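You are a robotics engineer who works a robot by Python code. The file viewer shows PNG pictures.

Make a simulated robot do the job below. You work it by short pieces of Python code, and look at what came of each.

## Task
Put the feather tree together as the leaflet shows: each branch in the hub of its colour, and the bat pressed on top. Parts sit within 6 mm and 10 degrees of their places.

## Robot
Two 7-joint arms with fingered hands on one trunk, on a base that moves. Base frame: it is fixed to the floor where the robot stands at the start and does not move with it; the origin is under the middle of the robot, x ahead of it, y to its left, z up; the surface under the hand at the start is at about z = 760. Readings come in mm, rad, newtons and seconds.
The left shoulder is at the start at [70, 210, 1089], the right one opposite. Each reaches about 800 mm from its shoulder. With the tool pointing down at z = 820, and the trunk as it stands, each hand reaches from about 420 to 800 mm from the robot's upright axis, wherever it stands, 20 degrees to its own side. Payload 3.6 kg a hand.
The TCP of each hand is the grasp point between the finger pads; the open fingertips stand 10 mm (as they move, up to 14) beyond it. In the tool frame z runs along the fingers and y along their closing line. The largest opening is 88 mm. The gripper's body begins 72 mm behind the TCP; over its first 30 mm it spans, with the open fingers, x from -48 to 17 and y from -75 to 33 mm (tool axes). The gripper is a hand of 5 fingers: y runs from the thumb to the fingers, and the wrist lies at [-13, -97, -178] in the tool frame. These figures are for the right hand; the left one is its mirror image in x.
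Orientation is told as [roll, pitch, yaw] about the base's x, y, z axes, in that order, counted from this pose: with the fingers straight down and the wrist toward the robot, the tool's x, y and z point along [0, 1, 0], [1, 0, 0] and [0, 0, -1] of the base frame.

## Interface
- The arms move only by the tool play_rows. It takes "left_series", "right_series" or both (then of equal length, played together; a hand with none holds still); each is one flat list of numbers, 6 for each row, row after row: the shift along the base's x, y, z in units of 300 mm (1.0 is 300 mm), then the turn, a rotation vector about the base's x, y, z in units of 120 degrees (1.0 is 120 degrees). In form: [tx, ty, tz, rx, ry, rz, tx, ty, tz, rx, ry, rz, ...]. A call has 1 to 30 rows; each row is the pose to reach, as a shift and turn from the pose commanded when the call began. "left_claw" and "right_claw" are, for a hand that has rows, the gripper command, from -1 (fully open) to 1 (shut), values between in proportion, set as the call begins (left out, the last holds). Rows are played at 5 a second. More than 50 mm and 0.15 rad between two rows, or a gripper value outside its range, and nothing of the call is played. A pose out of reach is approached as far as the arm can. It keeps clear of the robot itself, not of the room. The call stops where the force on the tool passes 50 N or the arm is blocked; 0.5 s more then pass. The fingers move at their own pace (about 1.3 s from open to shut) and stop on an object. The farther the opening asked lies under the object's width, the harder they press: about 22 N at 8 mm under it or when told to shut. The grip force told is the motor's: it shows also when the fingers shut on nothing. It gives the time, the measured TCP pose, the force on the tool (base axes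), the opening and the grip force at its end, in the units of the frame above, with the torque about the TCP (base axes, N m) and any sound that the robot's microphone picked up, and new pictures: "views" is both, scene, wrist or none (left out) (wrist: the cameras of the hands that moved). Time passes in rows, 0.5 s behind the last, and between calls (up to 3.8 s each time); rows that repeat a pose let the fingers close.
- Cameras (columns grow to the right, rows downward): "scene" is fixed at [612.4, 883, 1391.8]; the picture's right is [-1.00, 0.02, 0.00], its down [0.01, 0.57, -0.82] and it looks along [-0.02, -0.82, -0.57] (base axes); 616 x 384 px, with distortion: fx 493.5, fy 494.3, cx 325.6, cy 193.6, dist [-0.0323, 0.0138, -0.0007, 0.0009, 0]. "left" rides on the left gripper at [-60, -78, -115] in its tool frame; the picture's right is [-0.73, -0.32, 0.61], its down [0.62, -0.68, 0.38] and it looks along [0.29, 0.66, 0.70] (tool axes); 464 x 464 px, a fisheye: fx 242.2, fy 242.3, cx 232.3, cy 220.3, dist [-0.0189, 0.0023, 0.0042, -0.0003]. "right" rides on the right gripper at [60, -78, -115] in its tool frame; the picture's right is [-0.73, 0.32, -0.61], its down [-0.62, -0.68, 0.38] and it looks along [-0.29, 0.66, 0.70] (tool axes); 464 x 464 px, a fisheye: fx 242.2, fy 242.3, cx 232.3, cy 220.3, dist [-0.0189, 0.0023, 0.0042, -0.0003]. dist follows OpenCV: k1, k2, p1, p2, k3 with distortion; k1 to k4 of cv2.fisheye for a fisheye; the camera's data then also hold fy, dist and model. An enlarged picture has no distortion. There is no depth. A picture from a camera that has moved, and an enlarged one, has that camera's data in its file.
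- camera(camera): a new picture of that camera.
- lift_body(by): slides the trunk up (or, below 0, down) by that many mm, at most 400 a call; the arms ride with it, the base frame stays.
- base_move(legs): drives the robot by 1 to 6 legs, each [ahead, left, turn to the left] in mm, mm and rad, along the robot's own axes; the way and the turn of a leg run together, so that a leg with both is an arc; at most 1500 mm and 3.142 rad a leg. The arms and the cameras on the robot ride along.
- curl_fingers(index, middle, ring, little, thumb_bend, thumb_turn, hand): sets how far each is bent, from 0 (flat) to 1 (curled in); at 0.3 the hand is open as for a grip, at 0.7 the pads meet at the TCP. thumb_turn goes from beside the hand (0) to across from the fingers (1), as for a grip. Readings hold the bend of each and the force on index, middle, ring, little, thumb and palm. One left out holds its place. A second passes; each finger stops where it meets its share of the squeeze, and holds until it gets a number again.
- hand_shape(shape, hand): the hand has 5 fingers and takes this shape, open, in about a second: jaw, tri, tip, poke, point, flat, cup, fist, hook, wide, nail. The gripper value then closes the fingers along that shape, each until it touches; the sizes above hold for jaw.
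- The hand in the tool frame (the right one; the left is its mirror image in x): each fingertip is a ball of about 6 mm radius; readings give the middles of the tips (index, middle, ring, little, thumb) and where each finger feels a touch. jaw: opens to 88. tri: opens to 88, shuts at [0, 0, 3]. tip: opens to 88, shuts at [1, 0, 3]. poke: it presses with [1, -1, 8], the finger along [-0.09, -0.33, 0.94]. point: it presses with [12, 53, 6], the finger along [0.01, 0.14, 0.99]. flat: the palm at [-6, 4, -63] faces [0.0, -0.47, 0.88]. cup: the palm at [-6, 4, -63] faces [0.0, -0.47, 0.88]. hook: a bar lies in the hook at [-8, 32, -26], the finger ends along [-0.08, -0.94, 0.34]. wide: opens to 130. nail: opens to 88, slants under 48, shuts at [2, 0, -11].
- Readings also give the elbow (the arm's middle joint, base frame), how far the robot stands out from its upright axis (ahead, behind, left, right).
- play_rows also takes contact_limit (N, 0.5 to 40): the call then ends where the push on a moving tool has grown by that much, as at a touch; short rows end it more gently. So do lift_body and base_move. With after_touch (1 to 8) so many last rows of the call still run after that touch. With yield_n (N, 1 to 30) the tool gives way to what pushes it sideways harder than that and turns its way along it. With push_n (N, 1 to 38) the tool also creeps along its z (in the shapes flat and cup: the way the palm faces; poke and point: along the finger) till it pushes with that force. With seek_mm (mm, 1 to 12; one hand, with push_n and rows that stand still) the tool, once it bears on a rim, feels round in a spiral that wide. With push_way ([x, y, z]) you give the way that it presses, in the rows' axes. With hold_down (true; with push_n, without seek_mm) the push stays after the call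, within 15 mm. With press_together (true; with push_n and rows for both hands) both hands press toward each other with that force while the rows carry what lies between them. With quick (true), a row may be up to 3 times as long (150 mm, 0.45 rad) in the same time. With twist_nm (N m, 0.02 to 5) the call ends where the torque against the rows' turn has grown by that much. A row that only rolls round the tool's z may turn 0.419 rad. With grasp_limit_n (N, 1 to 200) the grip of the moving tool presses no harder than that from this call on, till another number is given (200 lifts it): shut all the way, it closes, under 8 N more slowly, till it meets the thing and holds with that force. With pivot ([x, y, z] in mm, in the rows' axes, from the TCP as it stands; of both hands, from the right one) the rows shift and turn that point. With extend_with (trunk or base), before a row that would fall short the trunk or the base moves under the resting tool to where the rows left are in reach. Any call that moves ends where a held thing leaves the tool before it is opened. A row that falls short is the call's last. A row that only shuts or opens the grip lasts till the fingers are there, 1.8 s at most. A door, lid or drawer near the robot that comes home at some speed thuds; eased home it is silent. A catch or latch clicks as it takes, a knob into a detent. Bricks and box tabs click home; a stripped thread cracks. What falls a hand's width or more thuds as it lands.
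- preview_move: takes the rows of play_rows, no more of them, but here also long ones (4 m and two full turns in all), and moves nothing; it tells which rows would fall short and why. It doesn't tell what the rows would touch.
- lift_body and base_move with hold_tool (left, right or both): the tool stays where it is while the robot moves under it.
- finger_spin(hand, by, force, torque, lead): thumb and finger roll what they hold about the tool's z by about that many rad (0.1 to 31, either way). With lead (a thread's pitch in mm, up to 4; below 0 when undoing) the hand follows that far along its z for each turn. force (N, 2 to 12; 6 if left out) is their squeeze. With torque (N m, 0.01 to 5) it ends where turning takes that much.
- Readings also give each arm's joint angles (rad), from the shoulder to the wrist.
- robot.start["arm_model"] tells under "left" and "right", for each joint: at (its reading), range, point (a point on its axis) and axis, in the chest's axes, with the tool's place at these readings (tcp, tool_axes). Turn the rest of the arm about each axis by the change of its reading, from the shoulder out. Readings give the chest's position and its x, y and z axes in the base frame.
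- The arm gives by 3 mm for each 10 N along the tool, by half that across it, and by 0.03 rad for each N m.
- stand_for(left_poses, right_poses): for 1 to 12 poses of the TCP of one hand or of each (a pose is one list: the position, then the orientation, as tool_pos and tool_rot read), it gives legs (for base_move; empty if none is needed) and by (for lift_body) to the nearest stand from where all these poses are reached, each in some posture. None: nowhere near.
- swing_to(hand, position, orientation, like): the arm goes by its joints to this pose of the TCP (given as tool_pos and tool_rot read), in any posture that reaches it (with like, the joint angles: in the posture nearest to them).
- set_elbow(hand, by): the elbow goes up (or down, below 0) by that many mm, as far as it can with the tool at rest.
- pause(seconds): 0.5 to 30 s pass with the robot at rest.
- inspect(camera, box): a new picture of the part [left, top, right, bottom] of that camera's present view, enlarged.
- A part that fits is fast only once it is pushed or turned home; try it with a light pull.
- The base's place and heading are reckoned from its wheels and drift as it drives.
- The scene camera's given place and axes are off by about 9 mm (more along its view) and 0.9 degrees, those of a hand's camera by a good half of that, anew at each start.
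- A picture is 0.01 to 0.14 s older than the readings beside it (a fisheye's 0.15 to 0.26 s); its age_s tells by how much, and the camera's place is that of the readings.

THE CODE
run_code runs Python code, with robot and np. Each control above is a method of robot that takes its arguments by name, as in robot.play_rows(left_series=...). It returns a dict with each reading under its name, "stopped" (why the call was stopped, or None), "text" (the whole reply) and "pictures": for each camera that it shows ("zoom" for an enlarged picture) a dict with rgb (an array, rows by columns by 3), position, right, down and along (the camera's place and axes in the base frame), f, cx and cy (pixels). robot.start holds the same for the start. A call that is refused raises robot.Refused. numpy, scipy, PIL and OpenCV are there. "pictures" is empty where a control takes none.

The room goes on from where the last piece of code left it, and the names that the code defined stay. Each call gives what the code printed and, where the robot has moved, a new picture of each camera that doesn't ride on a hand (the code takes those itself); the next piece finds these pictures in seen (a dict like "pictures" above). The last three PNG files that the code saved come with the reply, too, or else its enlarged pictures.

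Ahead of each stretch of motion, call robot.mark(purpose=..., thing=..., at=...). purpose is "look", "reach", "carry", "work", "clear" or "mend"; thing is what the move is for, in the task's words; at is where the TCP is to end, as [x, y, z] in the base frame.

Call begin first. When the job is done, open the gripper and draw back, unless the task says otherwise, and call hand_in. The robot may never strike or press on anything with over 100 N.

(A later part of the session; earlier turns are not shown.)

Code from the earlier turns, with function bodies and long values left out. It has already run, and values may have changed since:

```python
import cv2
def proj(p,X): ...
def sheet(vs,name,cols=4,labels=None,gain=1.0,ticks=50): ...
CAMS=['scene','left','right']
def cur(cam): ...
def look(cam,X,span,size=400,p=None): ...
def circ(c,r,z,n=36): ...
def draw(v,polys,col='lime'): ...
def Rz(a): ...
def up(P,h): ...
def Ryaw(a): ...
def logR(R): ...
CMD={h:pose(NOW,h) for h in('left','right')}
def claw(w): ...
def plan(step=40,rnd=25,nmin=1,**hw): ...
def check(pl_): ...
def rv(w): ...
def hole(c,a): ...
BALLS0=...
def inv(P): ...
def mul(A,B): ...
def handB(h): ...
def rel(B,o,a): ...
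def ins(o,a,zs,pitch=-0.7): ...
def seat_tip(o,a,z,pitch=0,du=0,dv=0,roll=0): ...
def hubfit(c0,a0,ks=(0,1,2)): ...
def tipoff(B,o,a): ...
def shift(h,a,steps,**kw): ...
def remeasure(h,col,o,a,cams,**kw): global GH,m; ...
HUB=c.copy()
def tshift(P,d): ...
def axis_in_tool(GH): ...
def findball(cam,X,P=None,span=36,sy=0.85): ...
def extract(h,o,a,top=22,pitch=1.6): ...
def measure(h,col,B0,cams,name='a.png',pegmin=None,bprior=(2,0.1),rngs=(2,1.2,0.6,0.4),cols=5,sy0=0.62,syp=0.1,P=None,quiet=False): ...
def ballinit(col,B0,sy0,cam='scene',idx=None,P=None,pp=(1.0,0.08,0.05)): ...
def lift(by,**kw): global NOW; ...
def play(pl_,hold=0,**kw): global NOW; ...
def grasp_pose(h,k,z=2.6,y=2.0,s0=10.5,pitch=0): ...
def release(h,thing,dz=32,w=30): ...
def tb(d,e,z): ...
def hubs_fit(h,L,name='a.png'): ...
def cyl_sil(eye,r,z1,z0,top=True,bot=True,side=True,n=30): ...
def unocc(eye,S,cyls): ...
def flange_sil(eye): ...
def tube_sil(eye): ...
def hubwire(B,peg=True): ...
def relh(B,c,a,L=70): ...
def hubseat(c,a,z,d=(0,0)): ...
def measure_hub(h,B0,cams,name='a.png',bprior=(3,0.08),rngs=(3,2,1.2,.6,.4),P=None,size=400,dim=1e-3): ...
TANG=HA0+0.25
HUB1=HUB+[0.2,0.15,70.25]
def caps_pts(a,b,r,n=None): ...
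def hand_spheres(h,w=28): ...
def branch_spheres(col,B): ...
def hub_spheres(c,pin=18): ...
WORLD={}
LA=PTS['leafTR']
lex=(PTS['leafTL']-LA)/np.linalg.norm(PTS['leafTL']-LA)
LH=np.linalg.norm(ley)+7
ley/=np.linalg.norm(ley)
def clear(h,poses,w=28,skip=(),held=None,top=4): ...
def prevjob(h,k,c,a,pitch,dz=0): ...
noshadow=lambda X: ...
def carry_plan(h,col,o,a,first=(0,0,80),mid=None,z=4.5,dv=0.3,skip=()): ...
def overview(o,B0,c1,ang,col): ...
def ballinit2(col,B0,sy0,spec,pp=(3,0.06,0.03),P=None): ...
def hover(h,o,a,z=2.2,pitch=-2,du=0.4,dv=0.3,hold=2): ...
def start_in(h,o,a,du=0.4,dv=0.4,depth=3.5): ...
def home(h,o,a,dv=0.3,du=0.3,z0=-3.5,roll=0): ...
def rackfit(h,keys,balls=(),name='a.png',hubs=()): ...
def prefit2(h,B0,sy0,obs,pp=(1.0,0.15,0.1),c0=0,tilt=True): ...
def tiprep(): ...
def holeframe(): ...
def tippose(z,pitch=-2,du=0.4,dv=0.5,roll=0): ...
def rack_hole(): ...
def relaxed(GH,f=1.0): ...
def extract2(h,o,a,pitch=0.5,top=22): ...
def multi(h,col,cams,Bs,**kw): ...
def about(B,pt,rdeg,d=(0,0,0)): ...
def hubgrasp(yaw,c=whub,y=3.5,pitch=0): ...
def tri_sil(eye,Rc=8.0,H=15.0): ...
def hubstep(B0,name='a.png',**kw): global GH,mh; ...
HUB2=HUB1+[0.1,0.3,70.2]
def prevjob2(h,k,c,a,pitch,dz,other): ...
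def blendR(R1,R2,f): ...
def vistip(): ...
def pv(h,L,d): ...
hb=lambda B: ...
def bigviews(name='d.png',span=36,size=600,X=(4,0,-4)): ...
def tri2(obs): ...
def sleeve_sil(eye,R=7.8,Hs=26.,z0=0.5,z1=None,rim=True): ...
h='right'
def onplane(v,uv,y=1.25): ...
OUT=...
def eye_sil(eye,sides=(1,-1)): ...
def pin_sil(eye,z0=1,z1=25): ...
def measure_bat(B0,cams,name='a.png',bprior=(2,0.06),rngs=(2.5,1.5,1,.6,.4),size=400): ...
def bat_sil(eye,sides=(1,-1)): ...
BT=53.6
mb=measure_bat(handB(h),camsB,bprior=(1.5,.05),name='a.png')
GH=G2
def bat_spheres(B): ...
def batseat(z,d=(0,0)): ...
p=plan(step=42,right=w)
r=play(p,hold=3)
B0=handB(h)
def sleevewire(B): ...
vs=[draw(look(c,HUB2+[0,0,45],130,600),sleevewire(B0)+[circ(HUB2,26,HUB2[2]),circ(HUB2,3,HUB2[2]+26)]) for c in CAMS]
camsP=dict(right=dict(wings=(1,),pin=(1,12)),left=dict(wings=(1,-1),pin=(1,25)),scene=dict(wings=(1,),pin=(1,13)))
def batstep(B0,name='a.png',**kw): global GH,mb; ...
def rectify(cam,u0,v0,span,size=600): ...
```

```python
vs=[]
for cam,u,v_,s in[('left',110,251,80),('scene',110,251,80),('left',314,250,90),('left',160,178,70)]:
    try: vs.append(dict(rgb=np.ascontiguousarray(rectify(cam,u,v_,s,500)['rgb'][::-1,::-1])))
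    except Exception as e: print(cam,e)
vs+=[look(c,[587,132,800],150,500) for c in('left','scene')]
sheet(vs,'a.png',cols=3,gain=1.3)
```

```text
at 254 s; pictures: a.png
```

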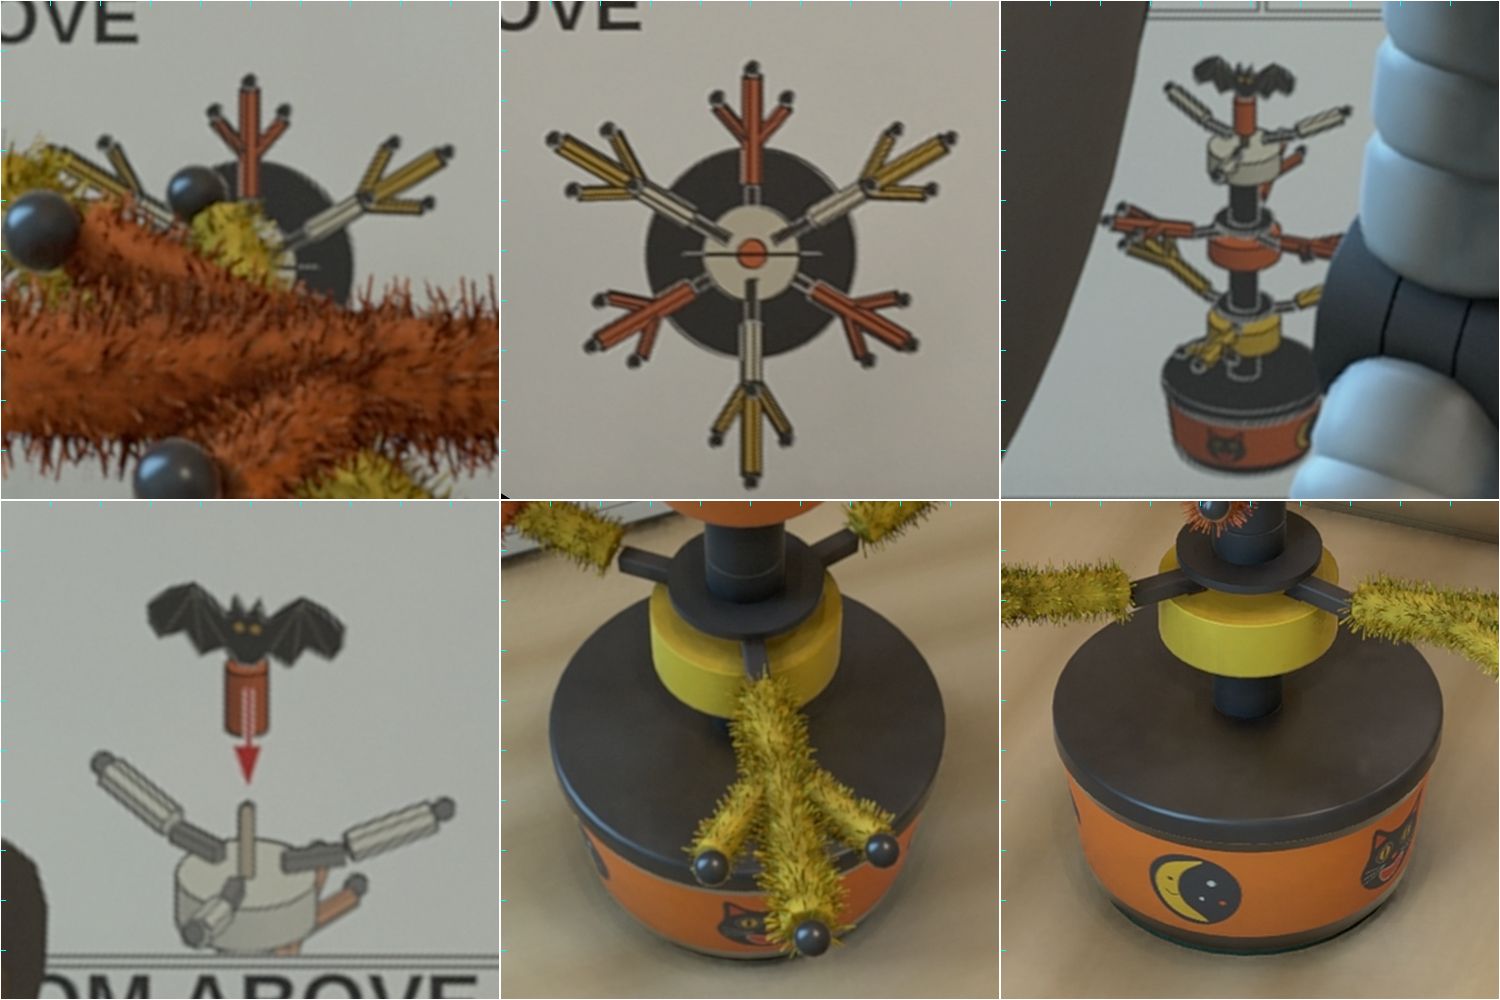

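```python
BT=54.0
def batseat(z,d=(0,0)):
    Q=rv([*mb['tilt'],0]); return mul((HUB2+Q@[d[0],d[1],z],Q@Rz(BT)),GH)
Ht=batseat(33); H=CMD[h]; print(Ht[0]-H[0],np.degrees(logR(Ht[1]@H[1].T)))
p=plan(step=6,right=[(Ht[0]+[0,0.5,4],Ht[1]),Ht]); check({h:p[h]+[batseat(20),batseat(0)]})
r=play(p,hold=2); batstep(handB(h))
sheet([dict(rgb=np.ascontiguousarray(rectify(c,316,228,42,600)['rgb'][::-1,::-1])) for c in('left','scene')],'b.png',cols=2,gain=1.3)
```

```text
[-0.5  -4.5  -8.83] [-0.93 -0.42 -2.49]
{'right': 7} ['every row is in reach']
right err [-2.56 -1.72  2.09] [ 0.08 -0.06 -0.02] q [2.173, -0.265, -2.183, 1.26, 1.686, -1.424, 1.988]
t 255.7 stopped None {}
right [586.1, 132.1, 1078.3] [-0.022, -0.125, -0.635] F [0.0, -0.4, 0.7] M [0.0, 0.01, 0.01] w 0.0 g 15.7 ff [7.6, 6.9, 0.0, 0.1, 14.4, 0.1]
right cam err [-1.2  -1.25  0.7 ]
left cam err [-0.62  0.05 -1.03]
scene cam err [-0.24  0.14  0.12]
{'n': 682, 'inl': 0.77, 'med': 0.083} change [-0.64 -1.41 -0.23] [-0.09  0.03 -0.15] hub tilt [-0.46 -0.12]
sleeve mouth vs pin axis [-0.65 -1.45 32.76] rot [-0.09  0.05 -0.15]
slip [-0.01 -0.11  0.02] [-0.06 -0.02  0.09] hand-cmd [-0.55 -1.47 -0.21]
at 256 s; pictures: scene, a.png, b.png
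```

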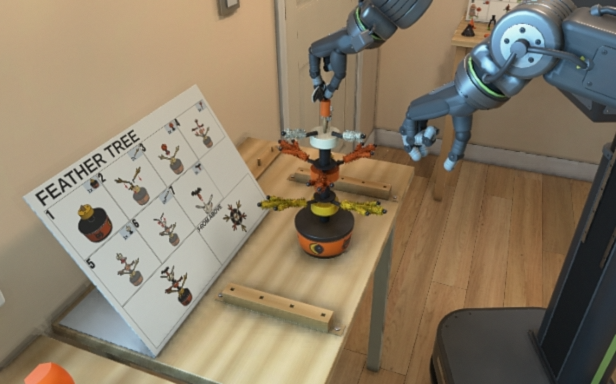

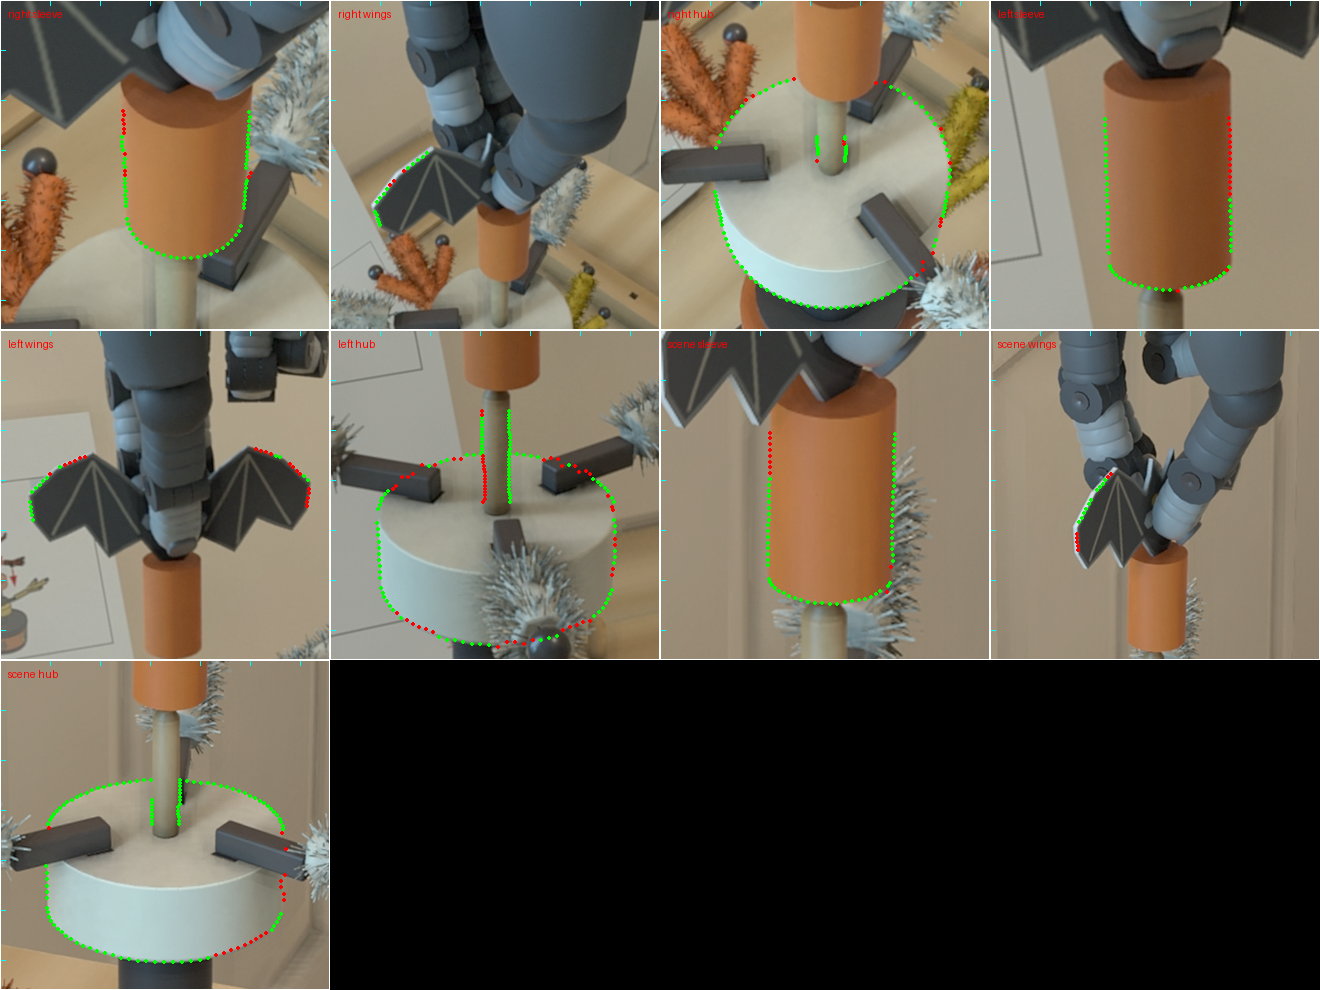

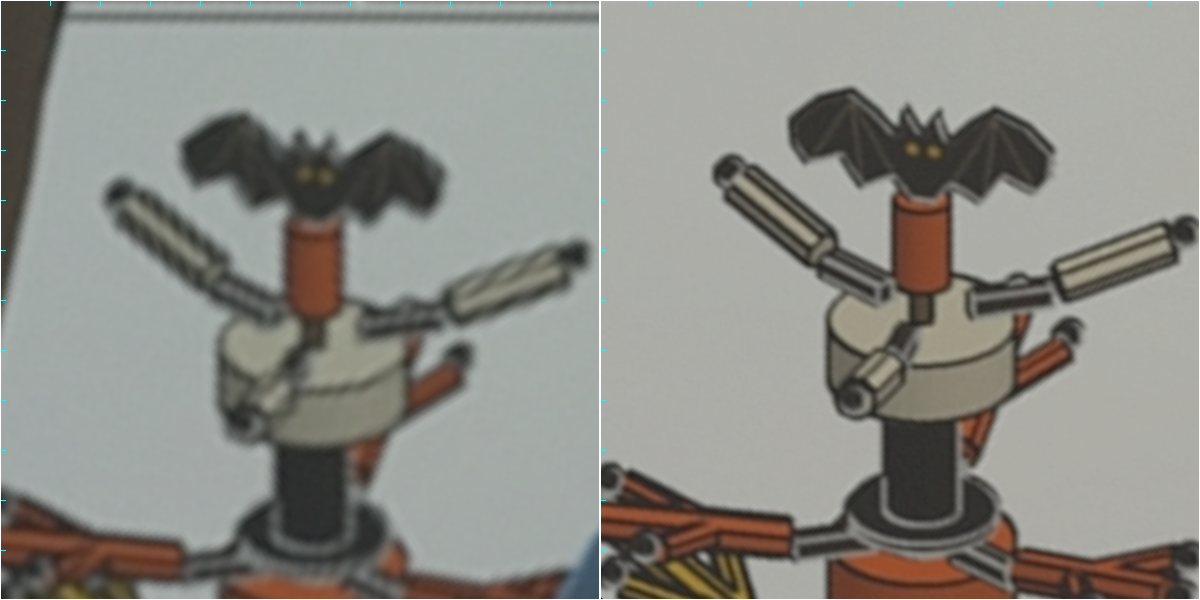

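```python
rows=[batseat(z,(0.05,0.15)) for z in(32.3,31,28.5,25)]
r=play({h:rows},contact_limit=2.5); camsP['left']['pin']=(1,19); batstep(handB(h))
```

```text
right err [-1.89 -0.03  2.27] [ 0.13  0.07 -0.05] q [2.154, -0.274, -2.19, 1.253, 1.676, -1.419, 1.997]
t 257.1 stopped None {}
right [586.9, 133.8, 1070.5] [-0.022, -0.124, -0.634] F [0.7, -0.4, 0.2] M [0.01, 0.0, -0.02] w 0.0 g 16.0 ff [6.9, 6.5, 0.0, 0.0, 13.3, 0.0]
right cam err [-1.37 -1.49  1.23]
left cam err [-0.65  0.3  -0.7 ]
scene cam err [-0.26  0.13  0.01]
{'n': 668, 'inl': 0.75, 'med': 0.087} change [-0.24  0.2  -0.05] [-1.   -0.69 -0.01] hub tilt [-0.56 -0.11]
sleeve mouth vs pin axis [ 0.16 -0.22 24.96] rot [-0.9  -0.7  -0.01]
slip [ 0.2  -0.47  0.12] [ 1.16 -0.2  -0.02] hand-cmd [0.15 0.23 0.08]
at 257 s; pictures: scene, a.png
```

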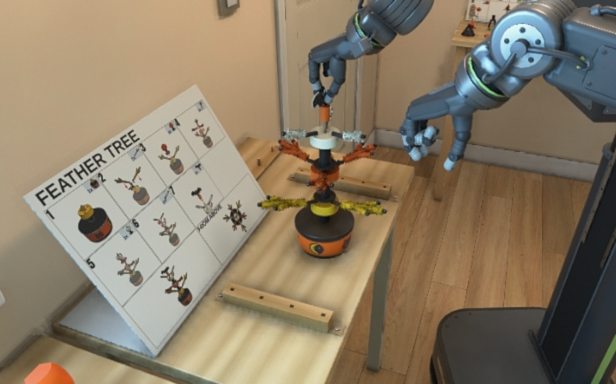

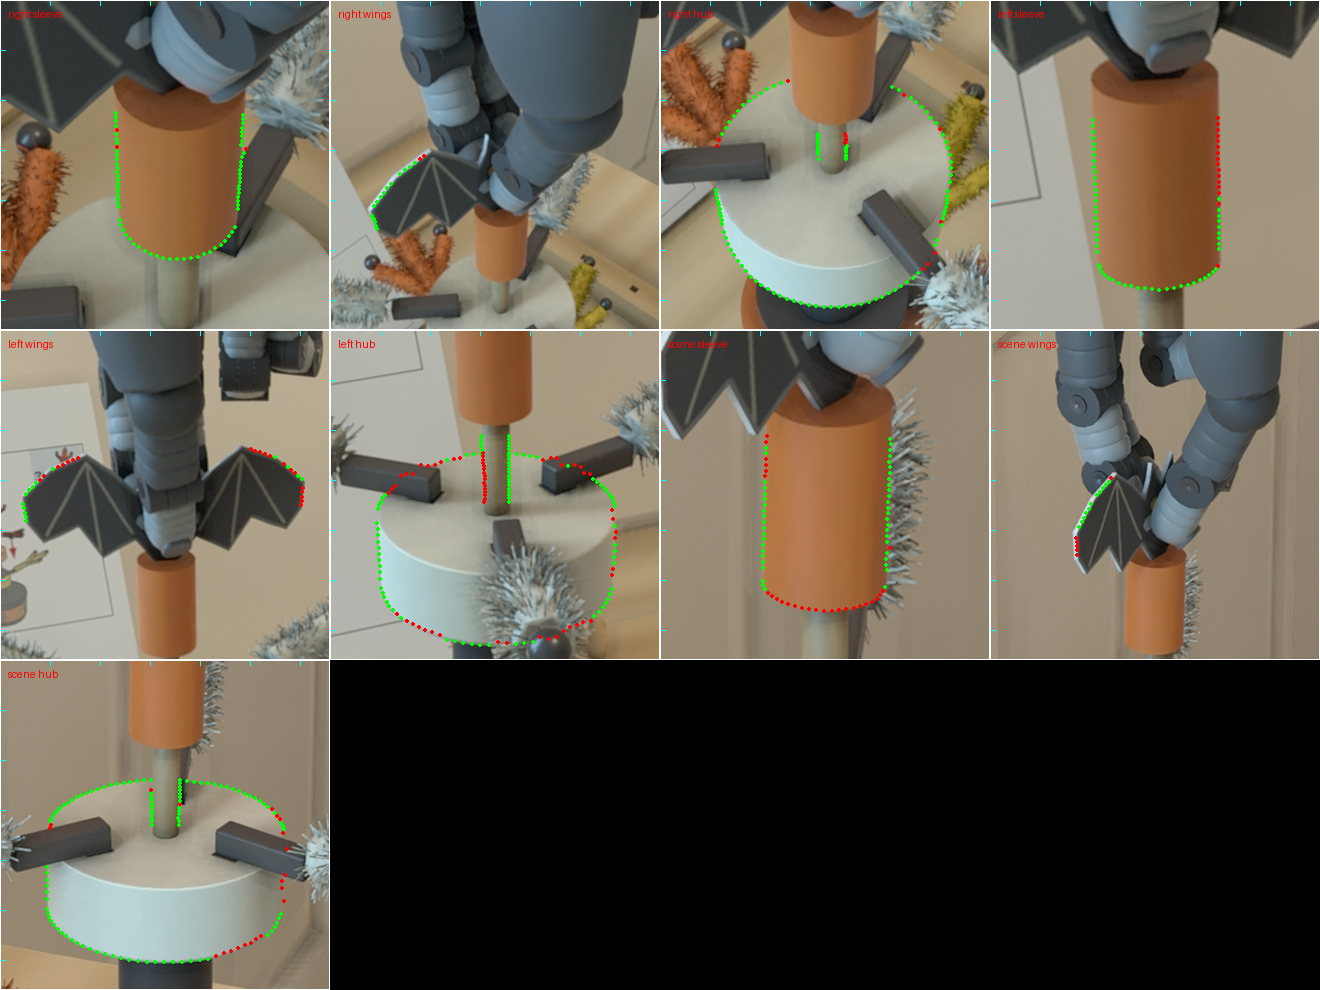

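```python
robot.mark(purpose='work',thing='bat',at=[float(x) for x in batseat(12)[0]])
H=CMD[h]; T=batseat(25,(0.1,-0.1)); M=((H[0]+T[0])/2,blendR(H[1],T[1],0.5))
rows=[up(M,-d) for d in(3,6,9,11.5,13.5,15)]
r=play({h:rows},contact_limit=10); print([l for l in r['text'].split('\n') if not l.startswith(('left_','right_','chest'))]); print(r['right_fingertips'],r['right_touch'])
camsP['left']['pin']=(1,7); camsP['scene']['pin']=(1,7); camsP['right']['pin']=()
sheet([look(c,HUB2+[0,0,35],100,600) for c in CAMS],'b.png',cols=3,gain=1.4)
```

```text
!! ['heard: snap']
right err [-2.85  0.18  3.46] [ 0.25 -0.43  0.3 ] q [2.131, -0.272, -2.197, 1.269, 1.655, -1.398, 2.021]
t 258.6 stopped None {}
right [586.3, 134.0, 1056.8] [-0.016, -0.12, -0.629] F [-1.5, 0.3, 4.7] M [-0.02, 0.06, -0.02] w 0.0 g 16.0 ff [7.5, 7.1, 0.0, 0.0, 14.2, 0.0]
['clock: 258.6', "right joints allow a turn about the tool's z of: [0.0, -2.618]", 'trunk travel left (down, up): [-727.0, 213.0]', 'robot x, y, heading: [29.9, 60.8, -0.003]', 'stands out: [584.0, 267.0, 584.0, 274.0]', 'heard: snap']
[[5.6, 3.4, 3.0], [-8.4, 3.3, 2.4], [-20.7, -4.2, -54.7], [-31.3, -4.8, -58.9], [-2.1, -7.1, 2.5]] [[4.9, -0.9, 2.2], [-7.6, -1.3, 1.8], None, None, [-2.3, -3.8, 2.9]]
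at 259 s; pictures: scene, b.png
```

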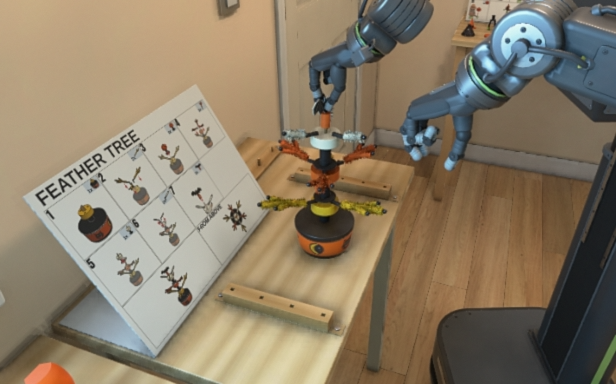

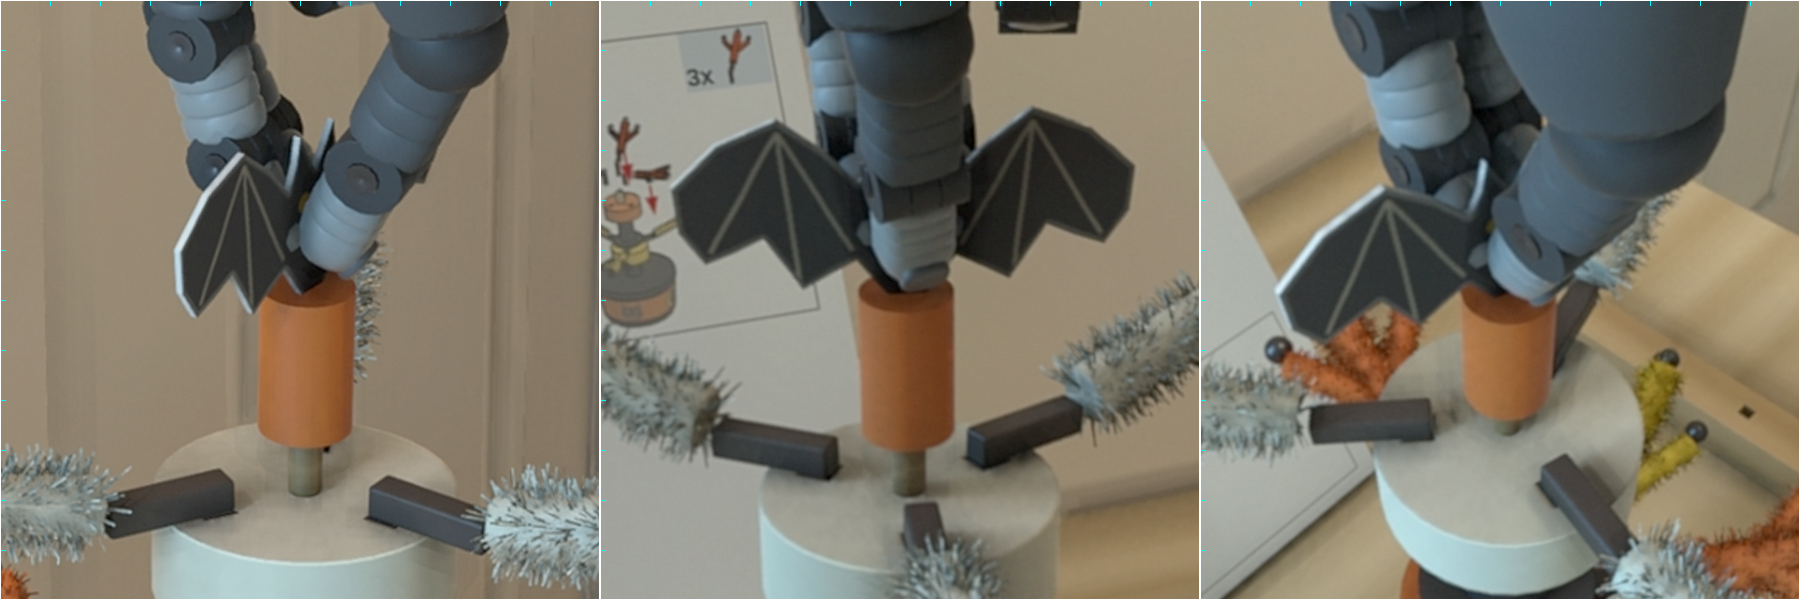

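```python
batstep((HUB2+[-0.8,0,12],Rz(BT)))
```

```text
right cam err [-1.62 -0.07  1.21]
left cam err [-1.71  0.07 -0.5 ]
scene cam err [-1.14  0.61 -0.26]
{'n': 599, 'inl': 0.77, 'med': 0.084} change [0.46 0.31 0.01] [-0.7  -0.81 -0.42] hub tilt [-1.22 -0.44]
sleeve mouth vs pin axis [ 0.17 -0.31 12.01] rot [ 0.52 -0.37 -0.42]
slip [ 0.04 -0.1  -0.53] [-0.27  0.13  0.86] hand-cmd [ 2.73 -0.57 -1.94]
at 259 s; pictures: a.png
```

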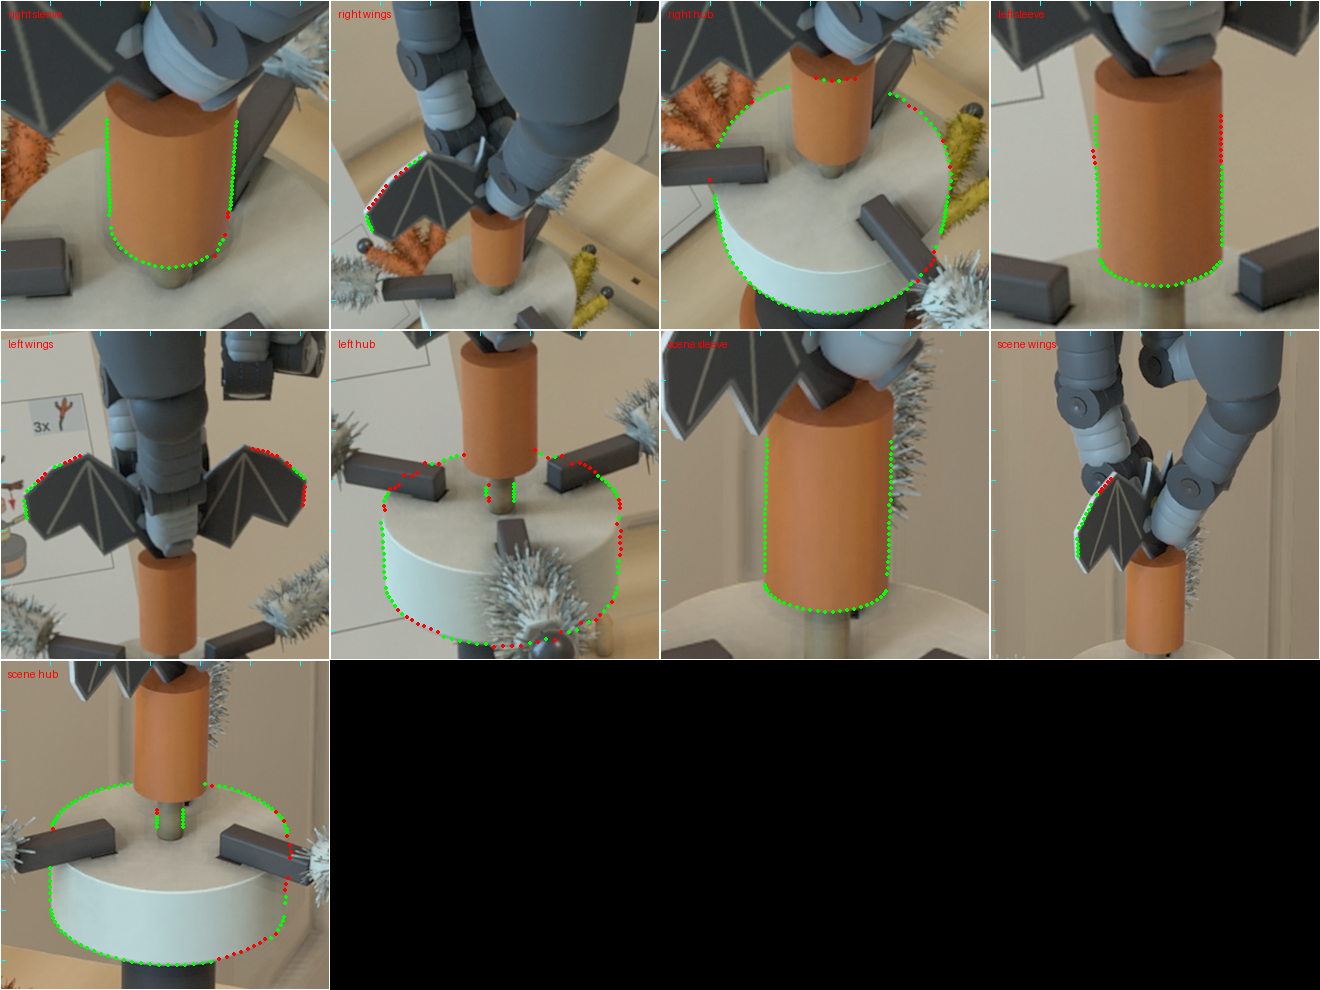

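```python
H=CMD[h]; WORLD['bat']=np.array(caps_pts(HUB2+[0,0,18],HUB2+[0,0,34],9)+sum([caps_pts(HUB2+Rz(BT)@[-36,0,z],HUB2+Rz(BT)@[36,0,z],3) for z in(46,52,58,63,68)],[]))
END=(np.array([575.,-110,1125]),Ryaw(-20))
r1=[up(H,0.8),up(H,0.8),up(H,6),up(H,20),up(H,38)]
sv=CMD[h]; CMD[h]=r1[-1]; p2=plan(step=42,right=[(H[0]+[0,-25,62],H[1]),END])[h]; CMD[h]=sv
rows=r1+p2; check({h:rows}); print(clear(h,rows[2:],w=34,top=4))
```

```text
{'right': 14} ['every row is in reach']
[(('curl', 'bat'), 11, 0), (('thumb', 'bat'), 12, 0), (('fing', 'bat'), 14, 1), (('thumb', 'hub2'), 21, 0)]
at 259 s; pictures: scene
```

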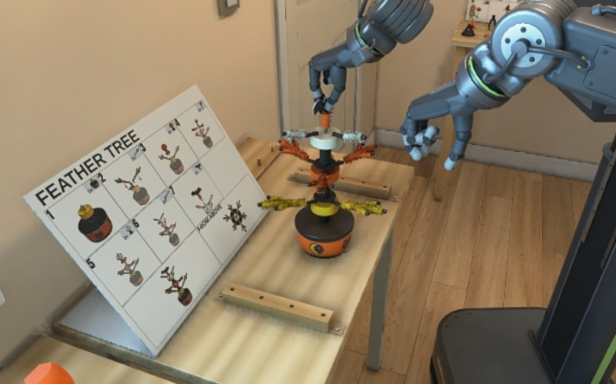

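```python
robot.mark(purpose='clear',thing='bat',at=[float(x) for x in END[0]])
r=play({h:[up(H,0.6),up(H,0.6),up(H,1),up(H,7),up(H,21),up(H,40)]},right_claw=claw(36))
sheet([look(c,HUB2+[0,0,35],140,600) for c in CAMS],'b.png',cols=3,gain=1.4)
```

```text
right err [-0.53 -1.03 -0.46] [0.11 0.12 0.01] q [2.21, -0.267, -2.192, 1.244, 1.726, -1.41, 1.95]
t 262.2 stopped None {}
right [588.5, 132.4, 1094.4] [-0.018, -0.12, -0.626] F [-0.2, -0.1, -0.3] M [-0.03, -0.01, 0.03] w 36.0 g 0.0 ff [0.0, 0.1, 0.0, 0.1, 0.0, 0.0]
at 262 s; pictures: scene, b.png
```

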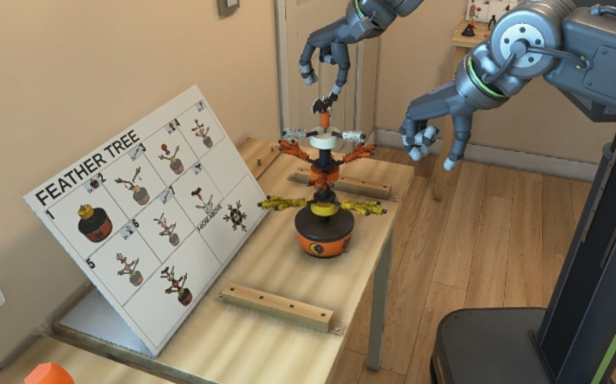

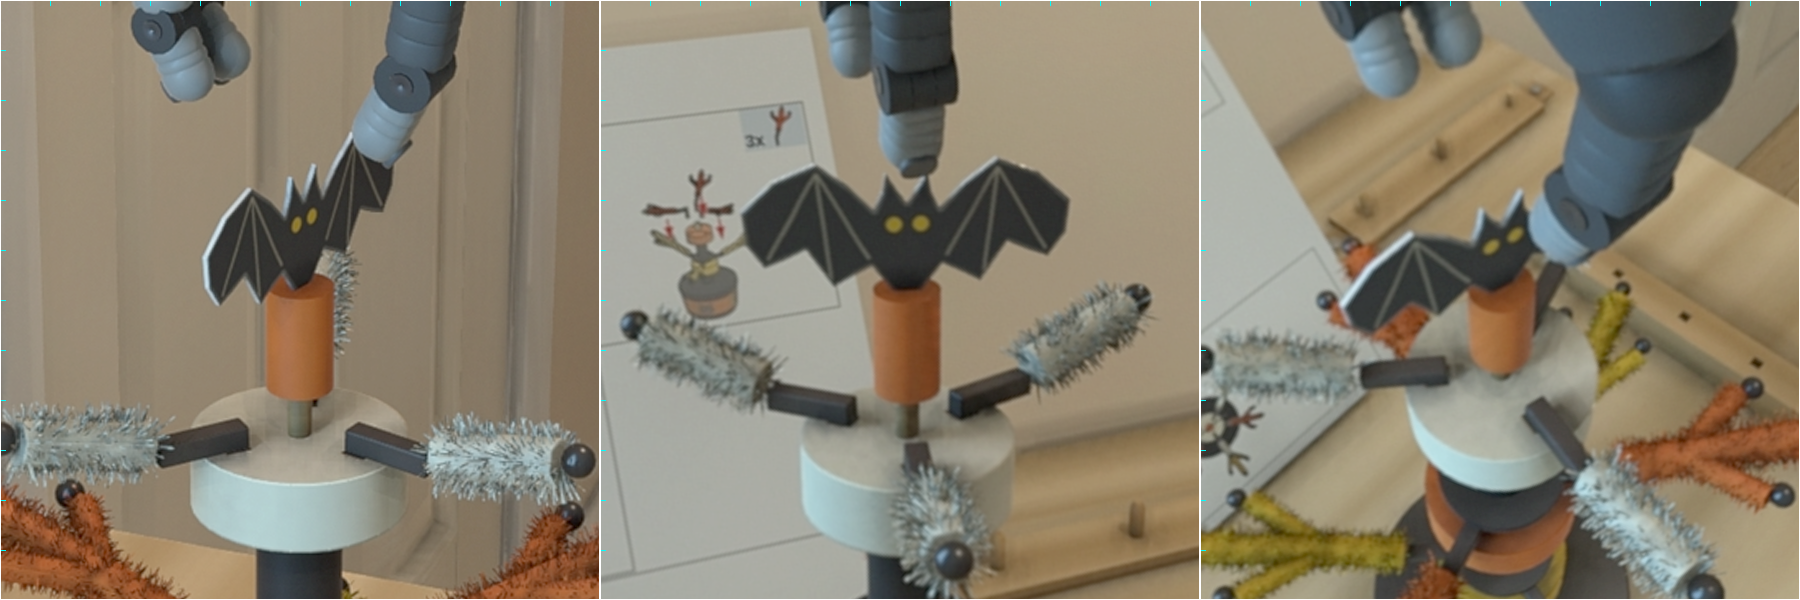

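```python
PC={c:cur(c) for c in CAMS}
ideal={}
for tier,(c_,a0,cl) in dict(Y=(HUB,TANG,'y'),O=(HUB1,TANG+60,'o'),W=(HUB2,TANG,'w')).items():
    for i in range(3):
        ang=a0+120*i; ideal[tier+str(i)]=(hole(c_,ang),ang,cl)
vs=[];lb=[];FOUND={}
for n_,(o_,ang,cl) in ideal.items():
    X=o_+Rz(ang)@BALLS0[cl][0]
    for c in CAMS:
        try:
            v=look(c,X,36,180,PC[c]); v['marks']=[(proj(v,X)[0],'red')]
        except Exception as e: v=dict(rgb=np.zeros((180,180,3),np.uint8))
        vs.append(v); lb.append(n_+' '+c); FOUND[n_,c]=v
sheet(vs,'a.png',cols=9,labels=lb,gain=1.4,ticks=30)
```

```text
at 262 s; pictures: a.png
```

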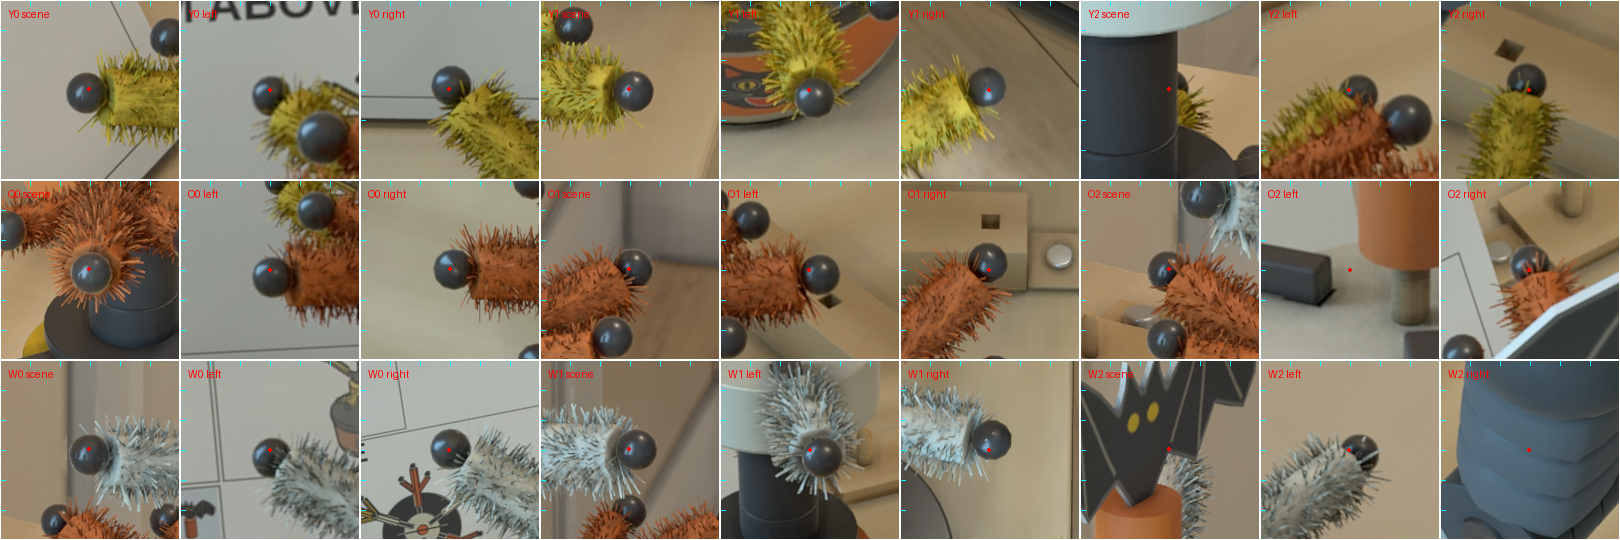

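```python
H=CMD[h]; p=plan(step=42,right=[(H[0]+[0,-25,20],H[1]),END]); check(p); print(clear(h,p[h],w=36,top=3))
r=play(p)
cm=dict(left=dict(wings=(1,-1),eyes=(1,-1),pin=(1,7)),scene=dict(wings=(1,-1),eyes=(1,-1),pin=(1,7)))
mb=measure_bat((HUB2+[0,0.5,12],Rz(BT)),cm,name=None); print('bat vs hub',mb['B'][0]-HUB2,np.degrees(logR(mb['B'][1]@Rz(TANG+30).T)))
sheet([look(c,HUB1-[0,0,15],380,800) for c in('scene','left')],'a.png',cols=2,gain=1.3)
```

```text
{'right': 8} ['every row is in reach']
[(('thumb', 'bat'), 22, 0), (('fing', 'bat'), 37, 0), (('curl', 'bat'), 57, 0)]
right err [-2.8 -0.5  1. ] [ 0.25  0.34 -0.28] q [2.382, 0.616, -2.227, 1.897, 1.487, -1.204, 1.55]
t 264.4 stopped None {}
right [572.2, -110.5, 1126.0] [0.002, 0.007, -0.354] F [-0.3, -0.5, 0.4] M [-0.01, 0.03, 0.01] w 36.0 g 0.1 ff [0.1, 0.0, 0.1, 0.1, 0.0, 0.0]
left cam err [-1.4  0.2 -0.4]
scene cam err [-0.24  0.1   0.18]
{'n': 482, 'inl': 0.74, 'med': 0.091} change [ 0.23 -0.74  0.5 ] [0.77 0.64 0.14] hub tilt [-0.51  0.25]
bat vs hub [-0.11  0.16 12.51] [0.77 0.63 0.36]
at 264 s; pictures: scene, a.png
```

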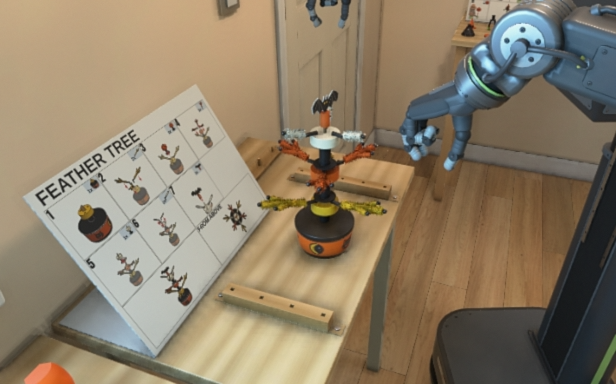

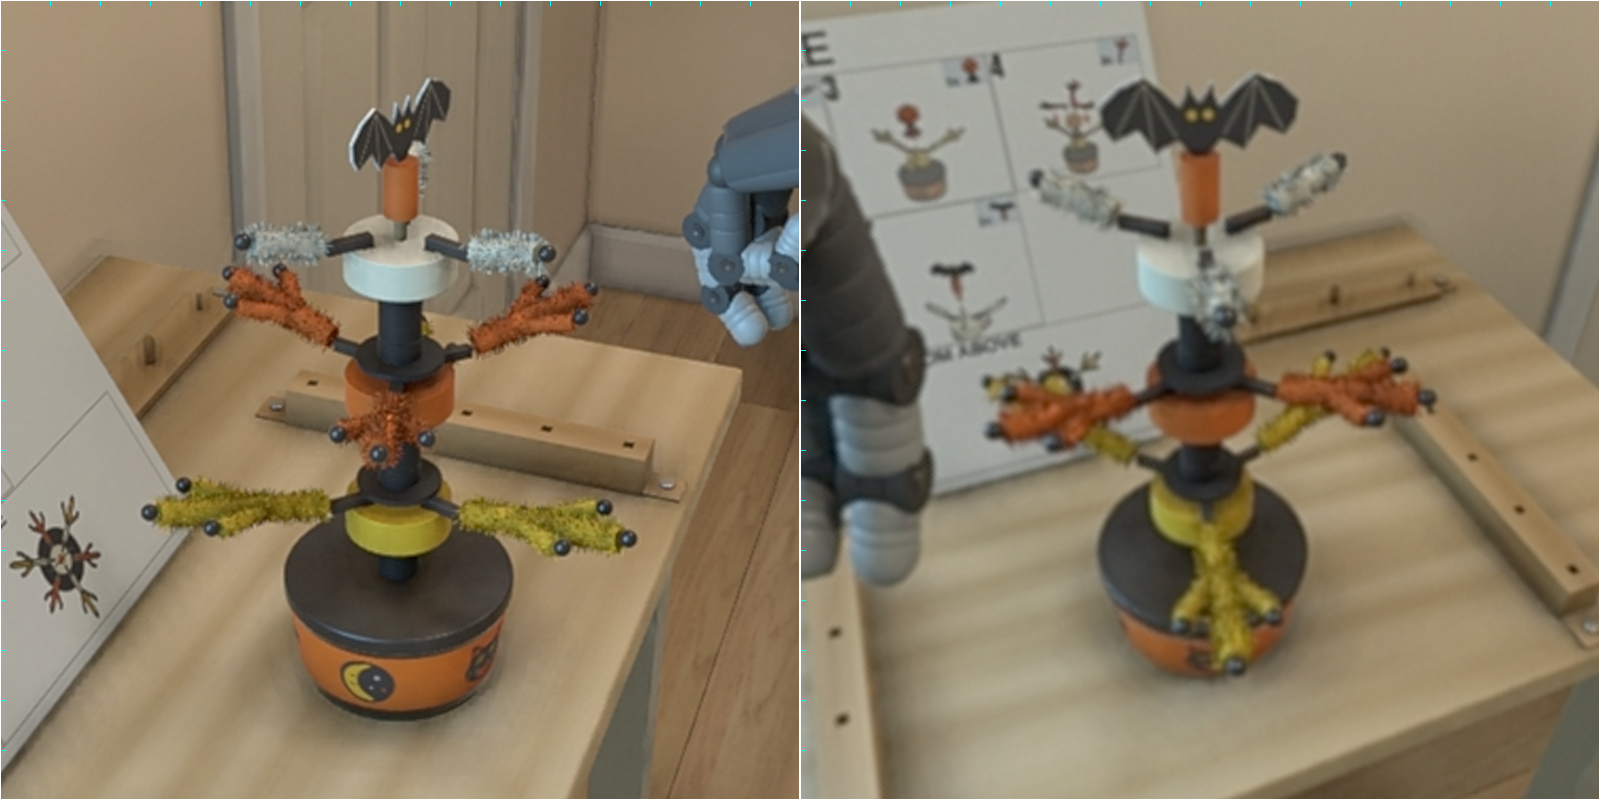

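Request:
hand_in()

```text
Handed in.
```

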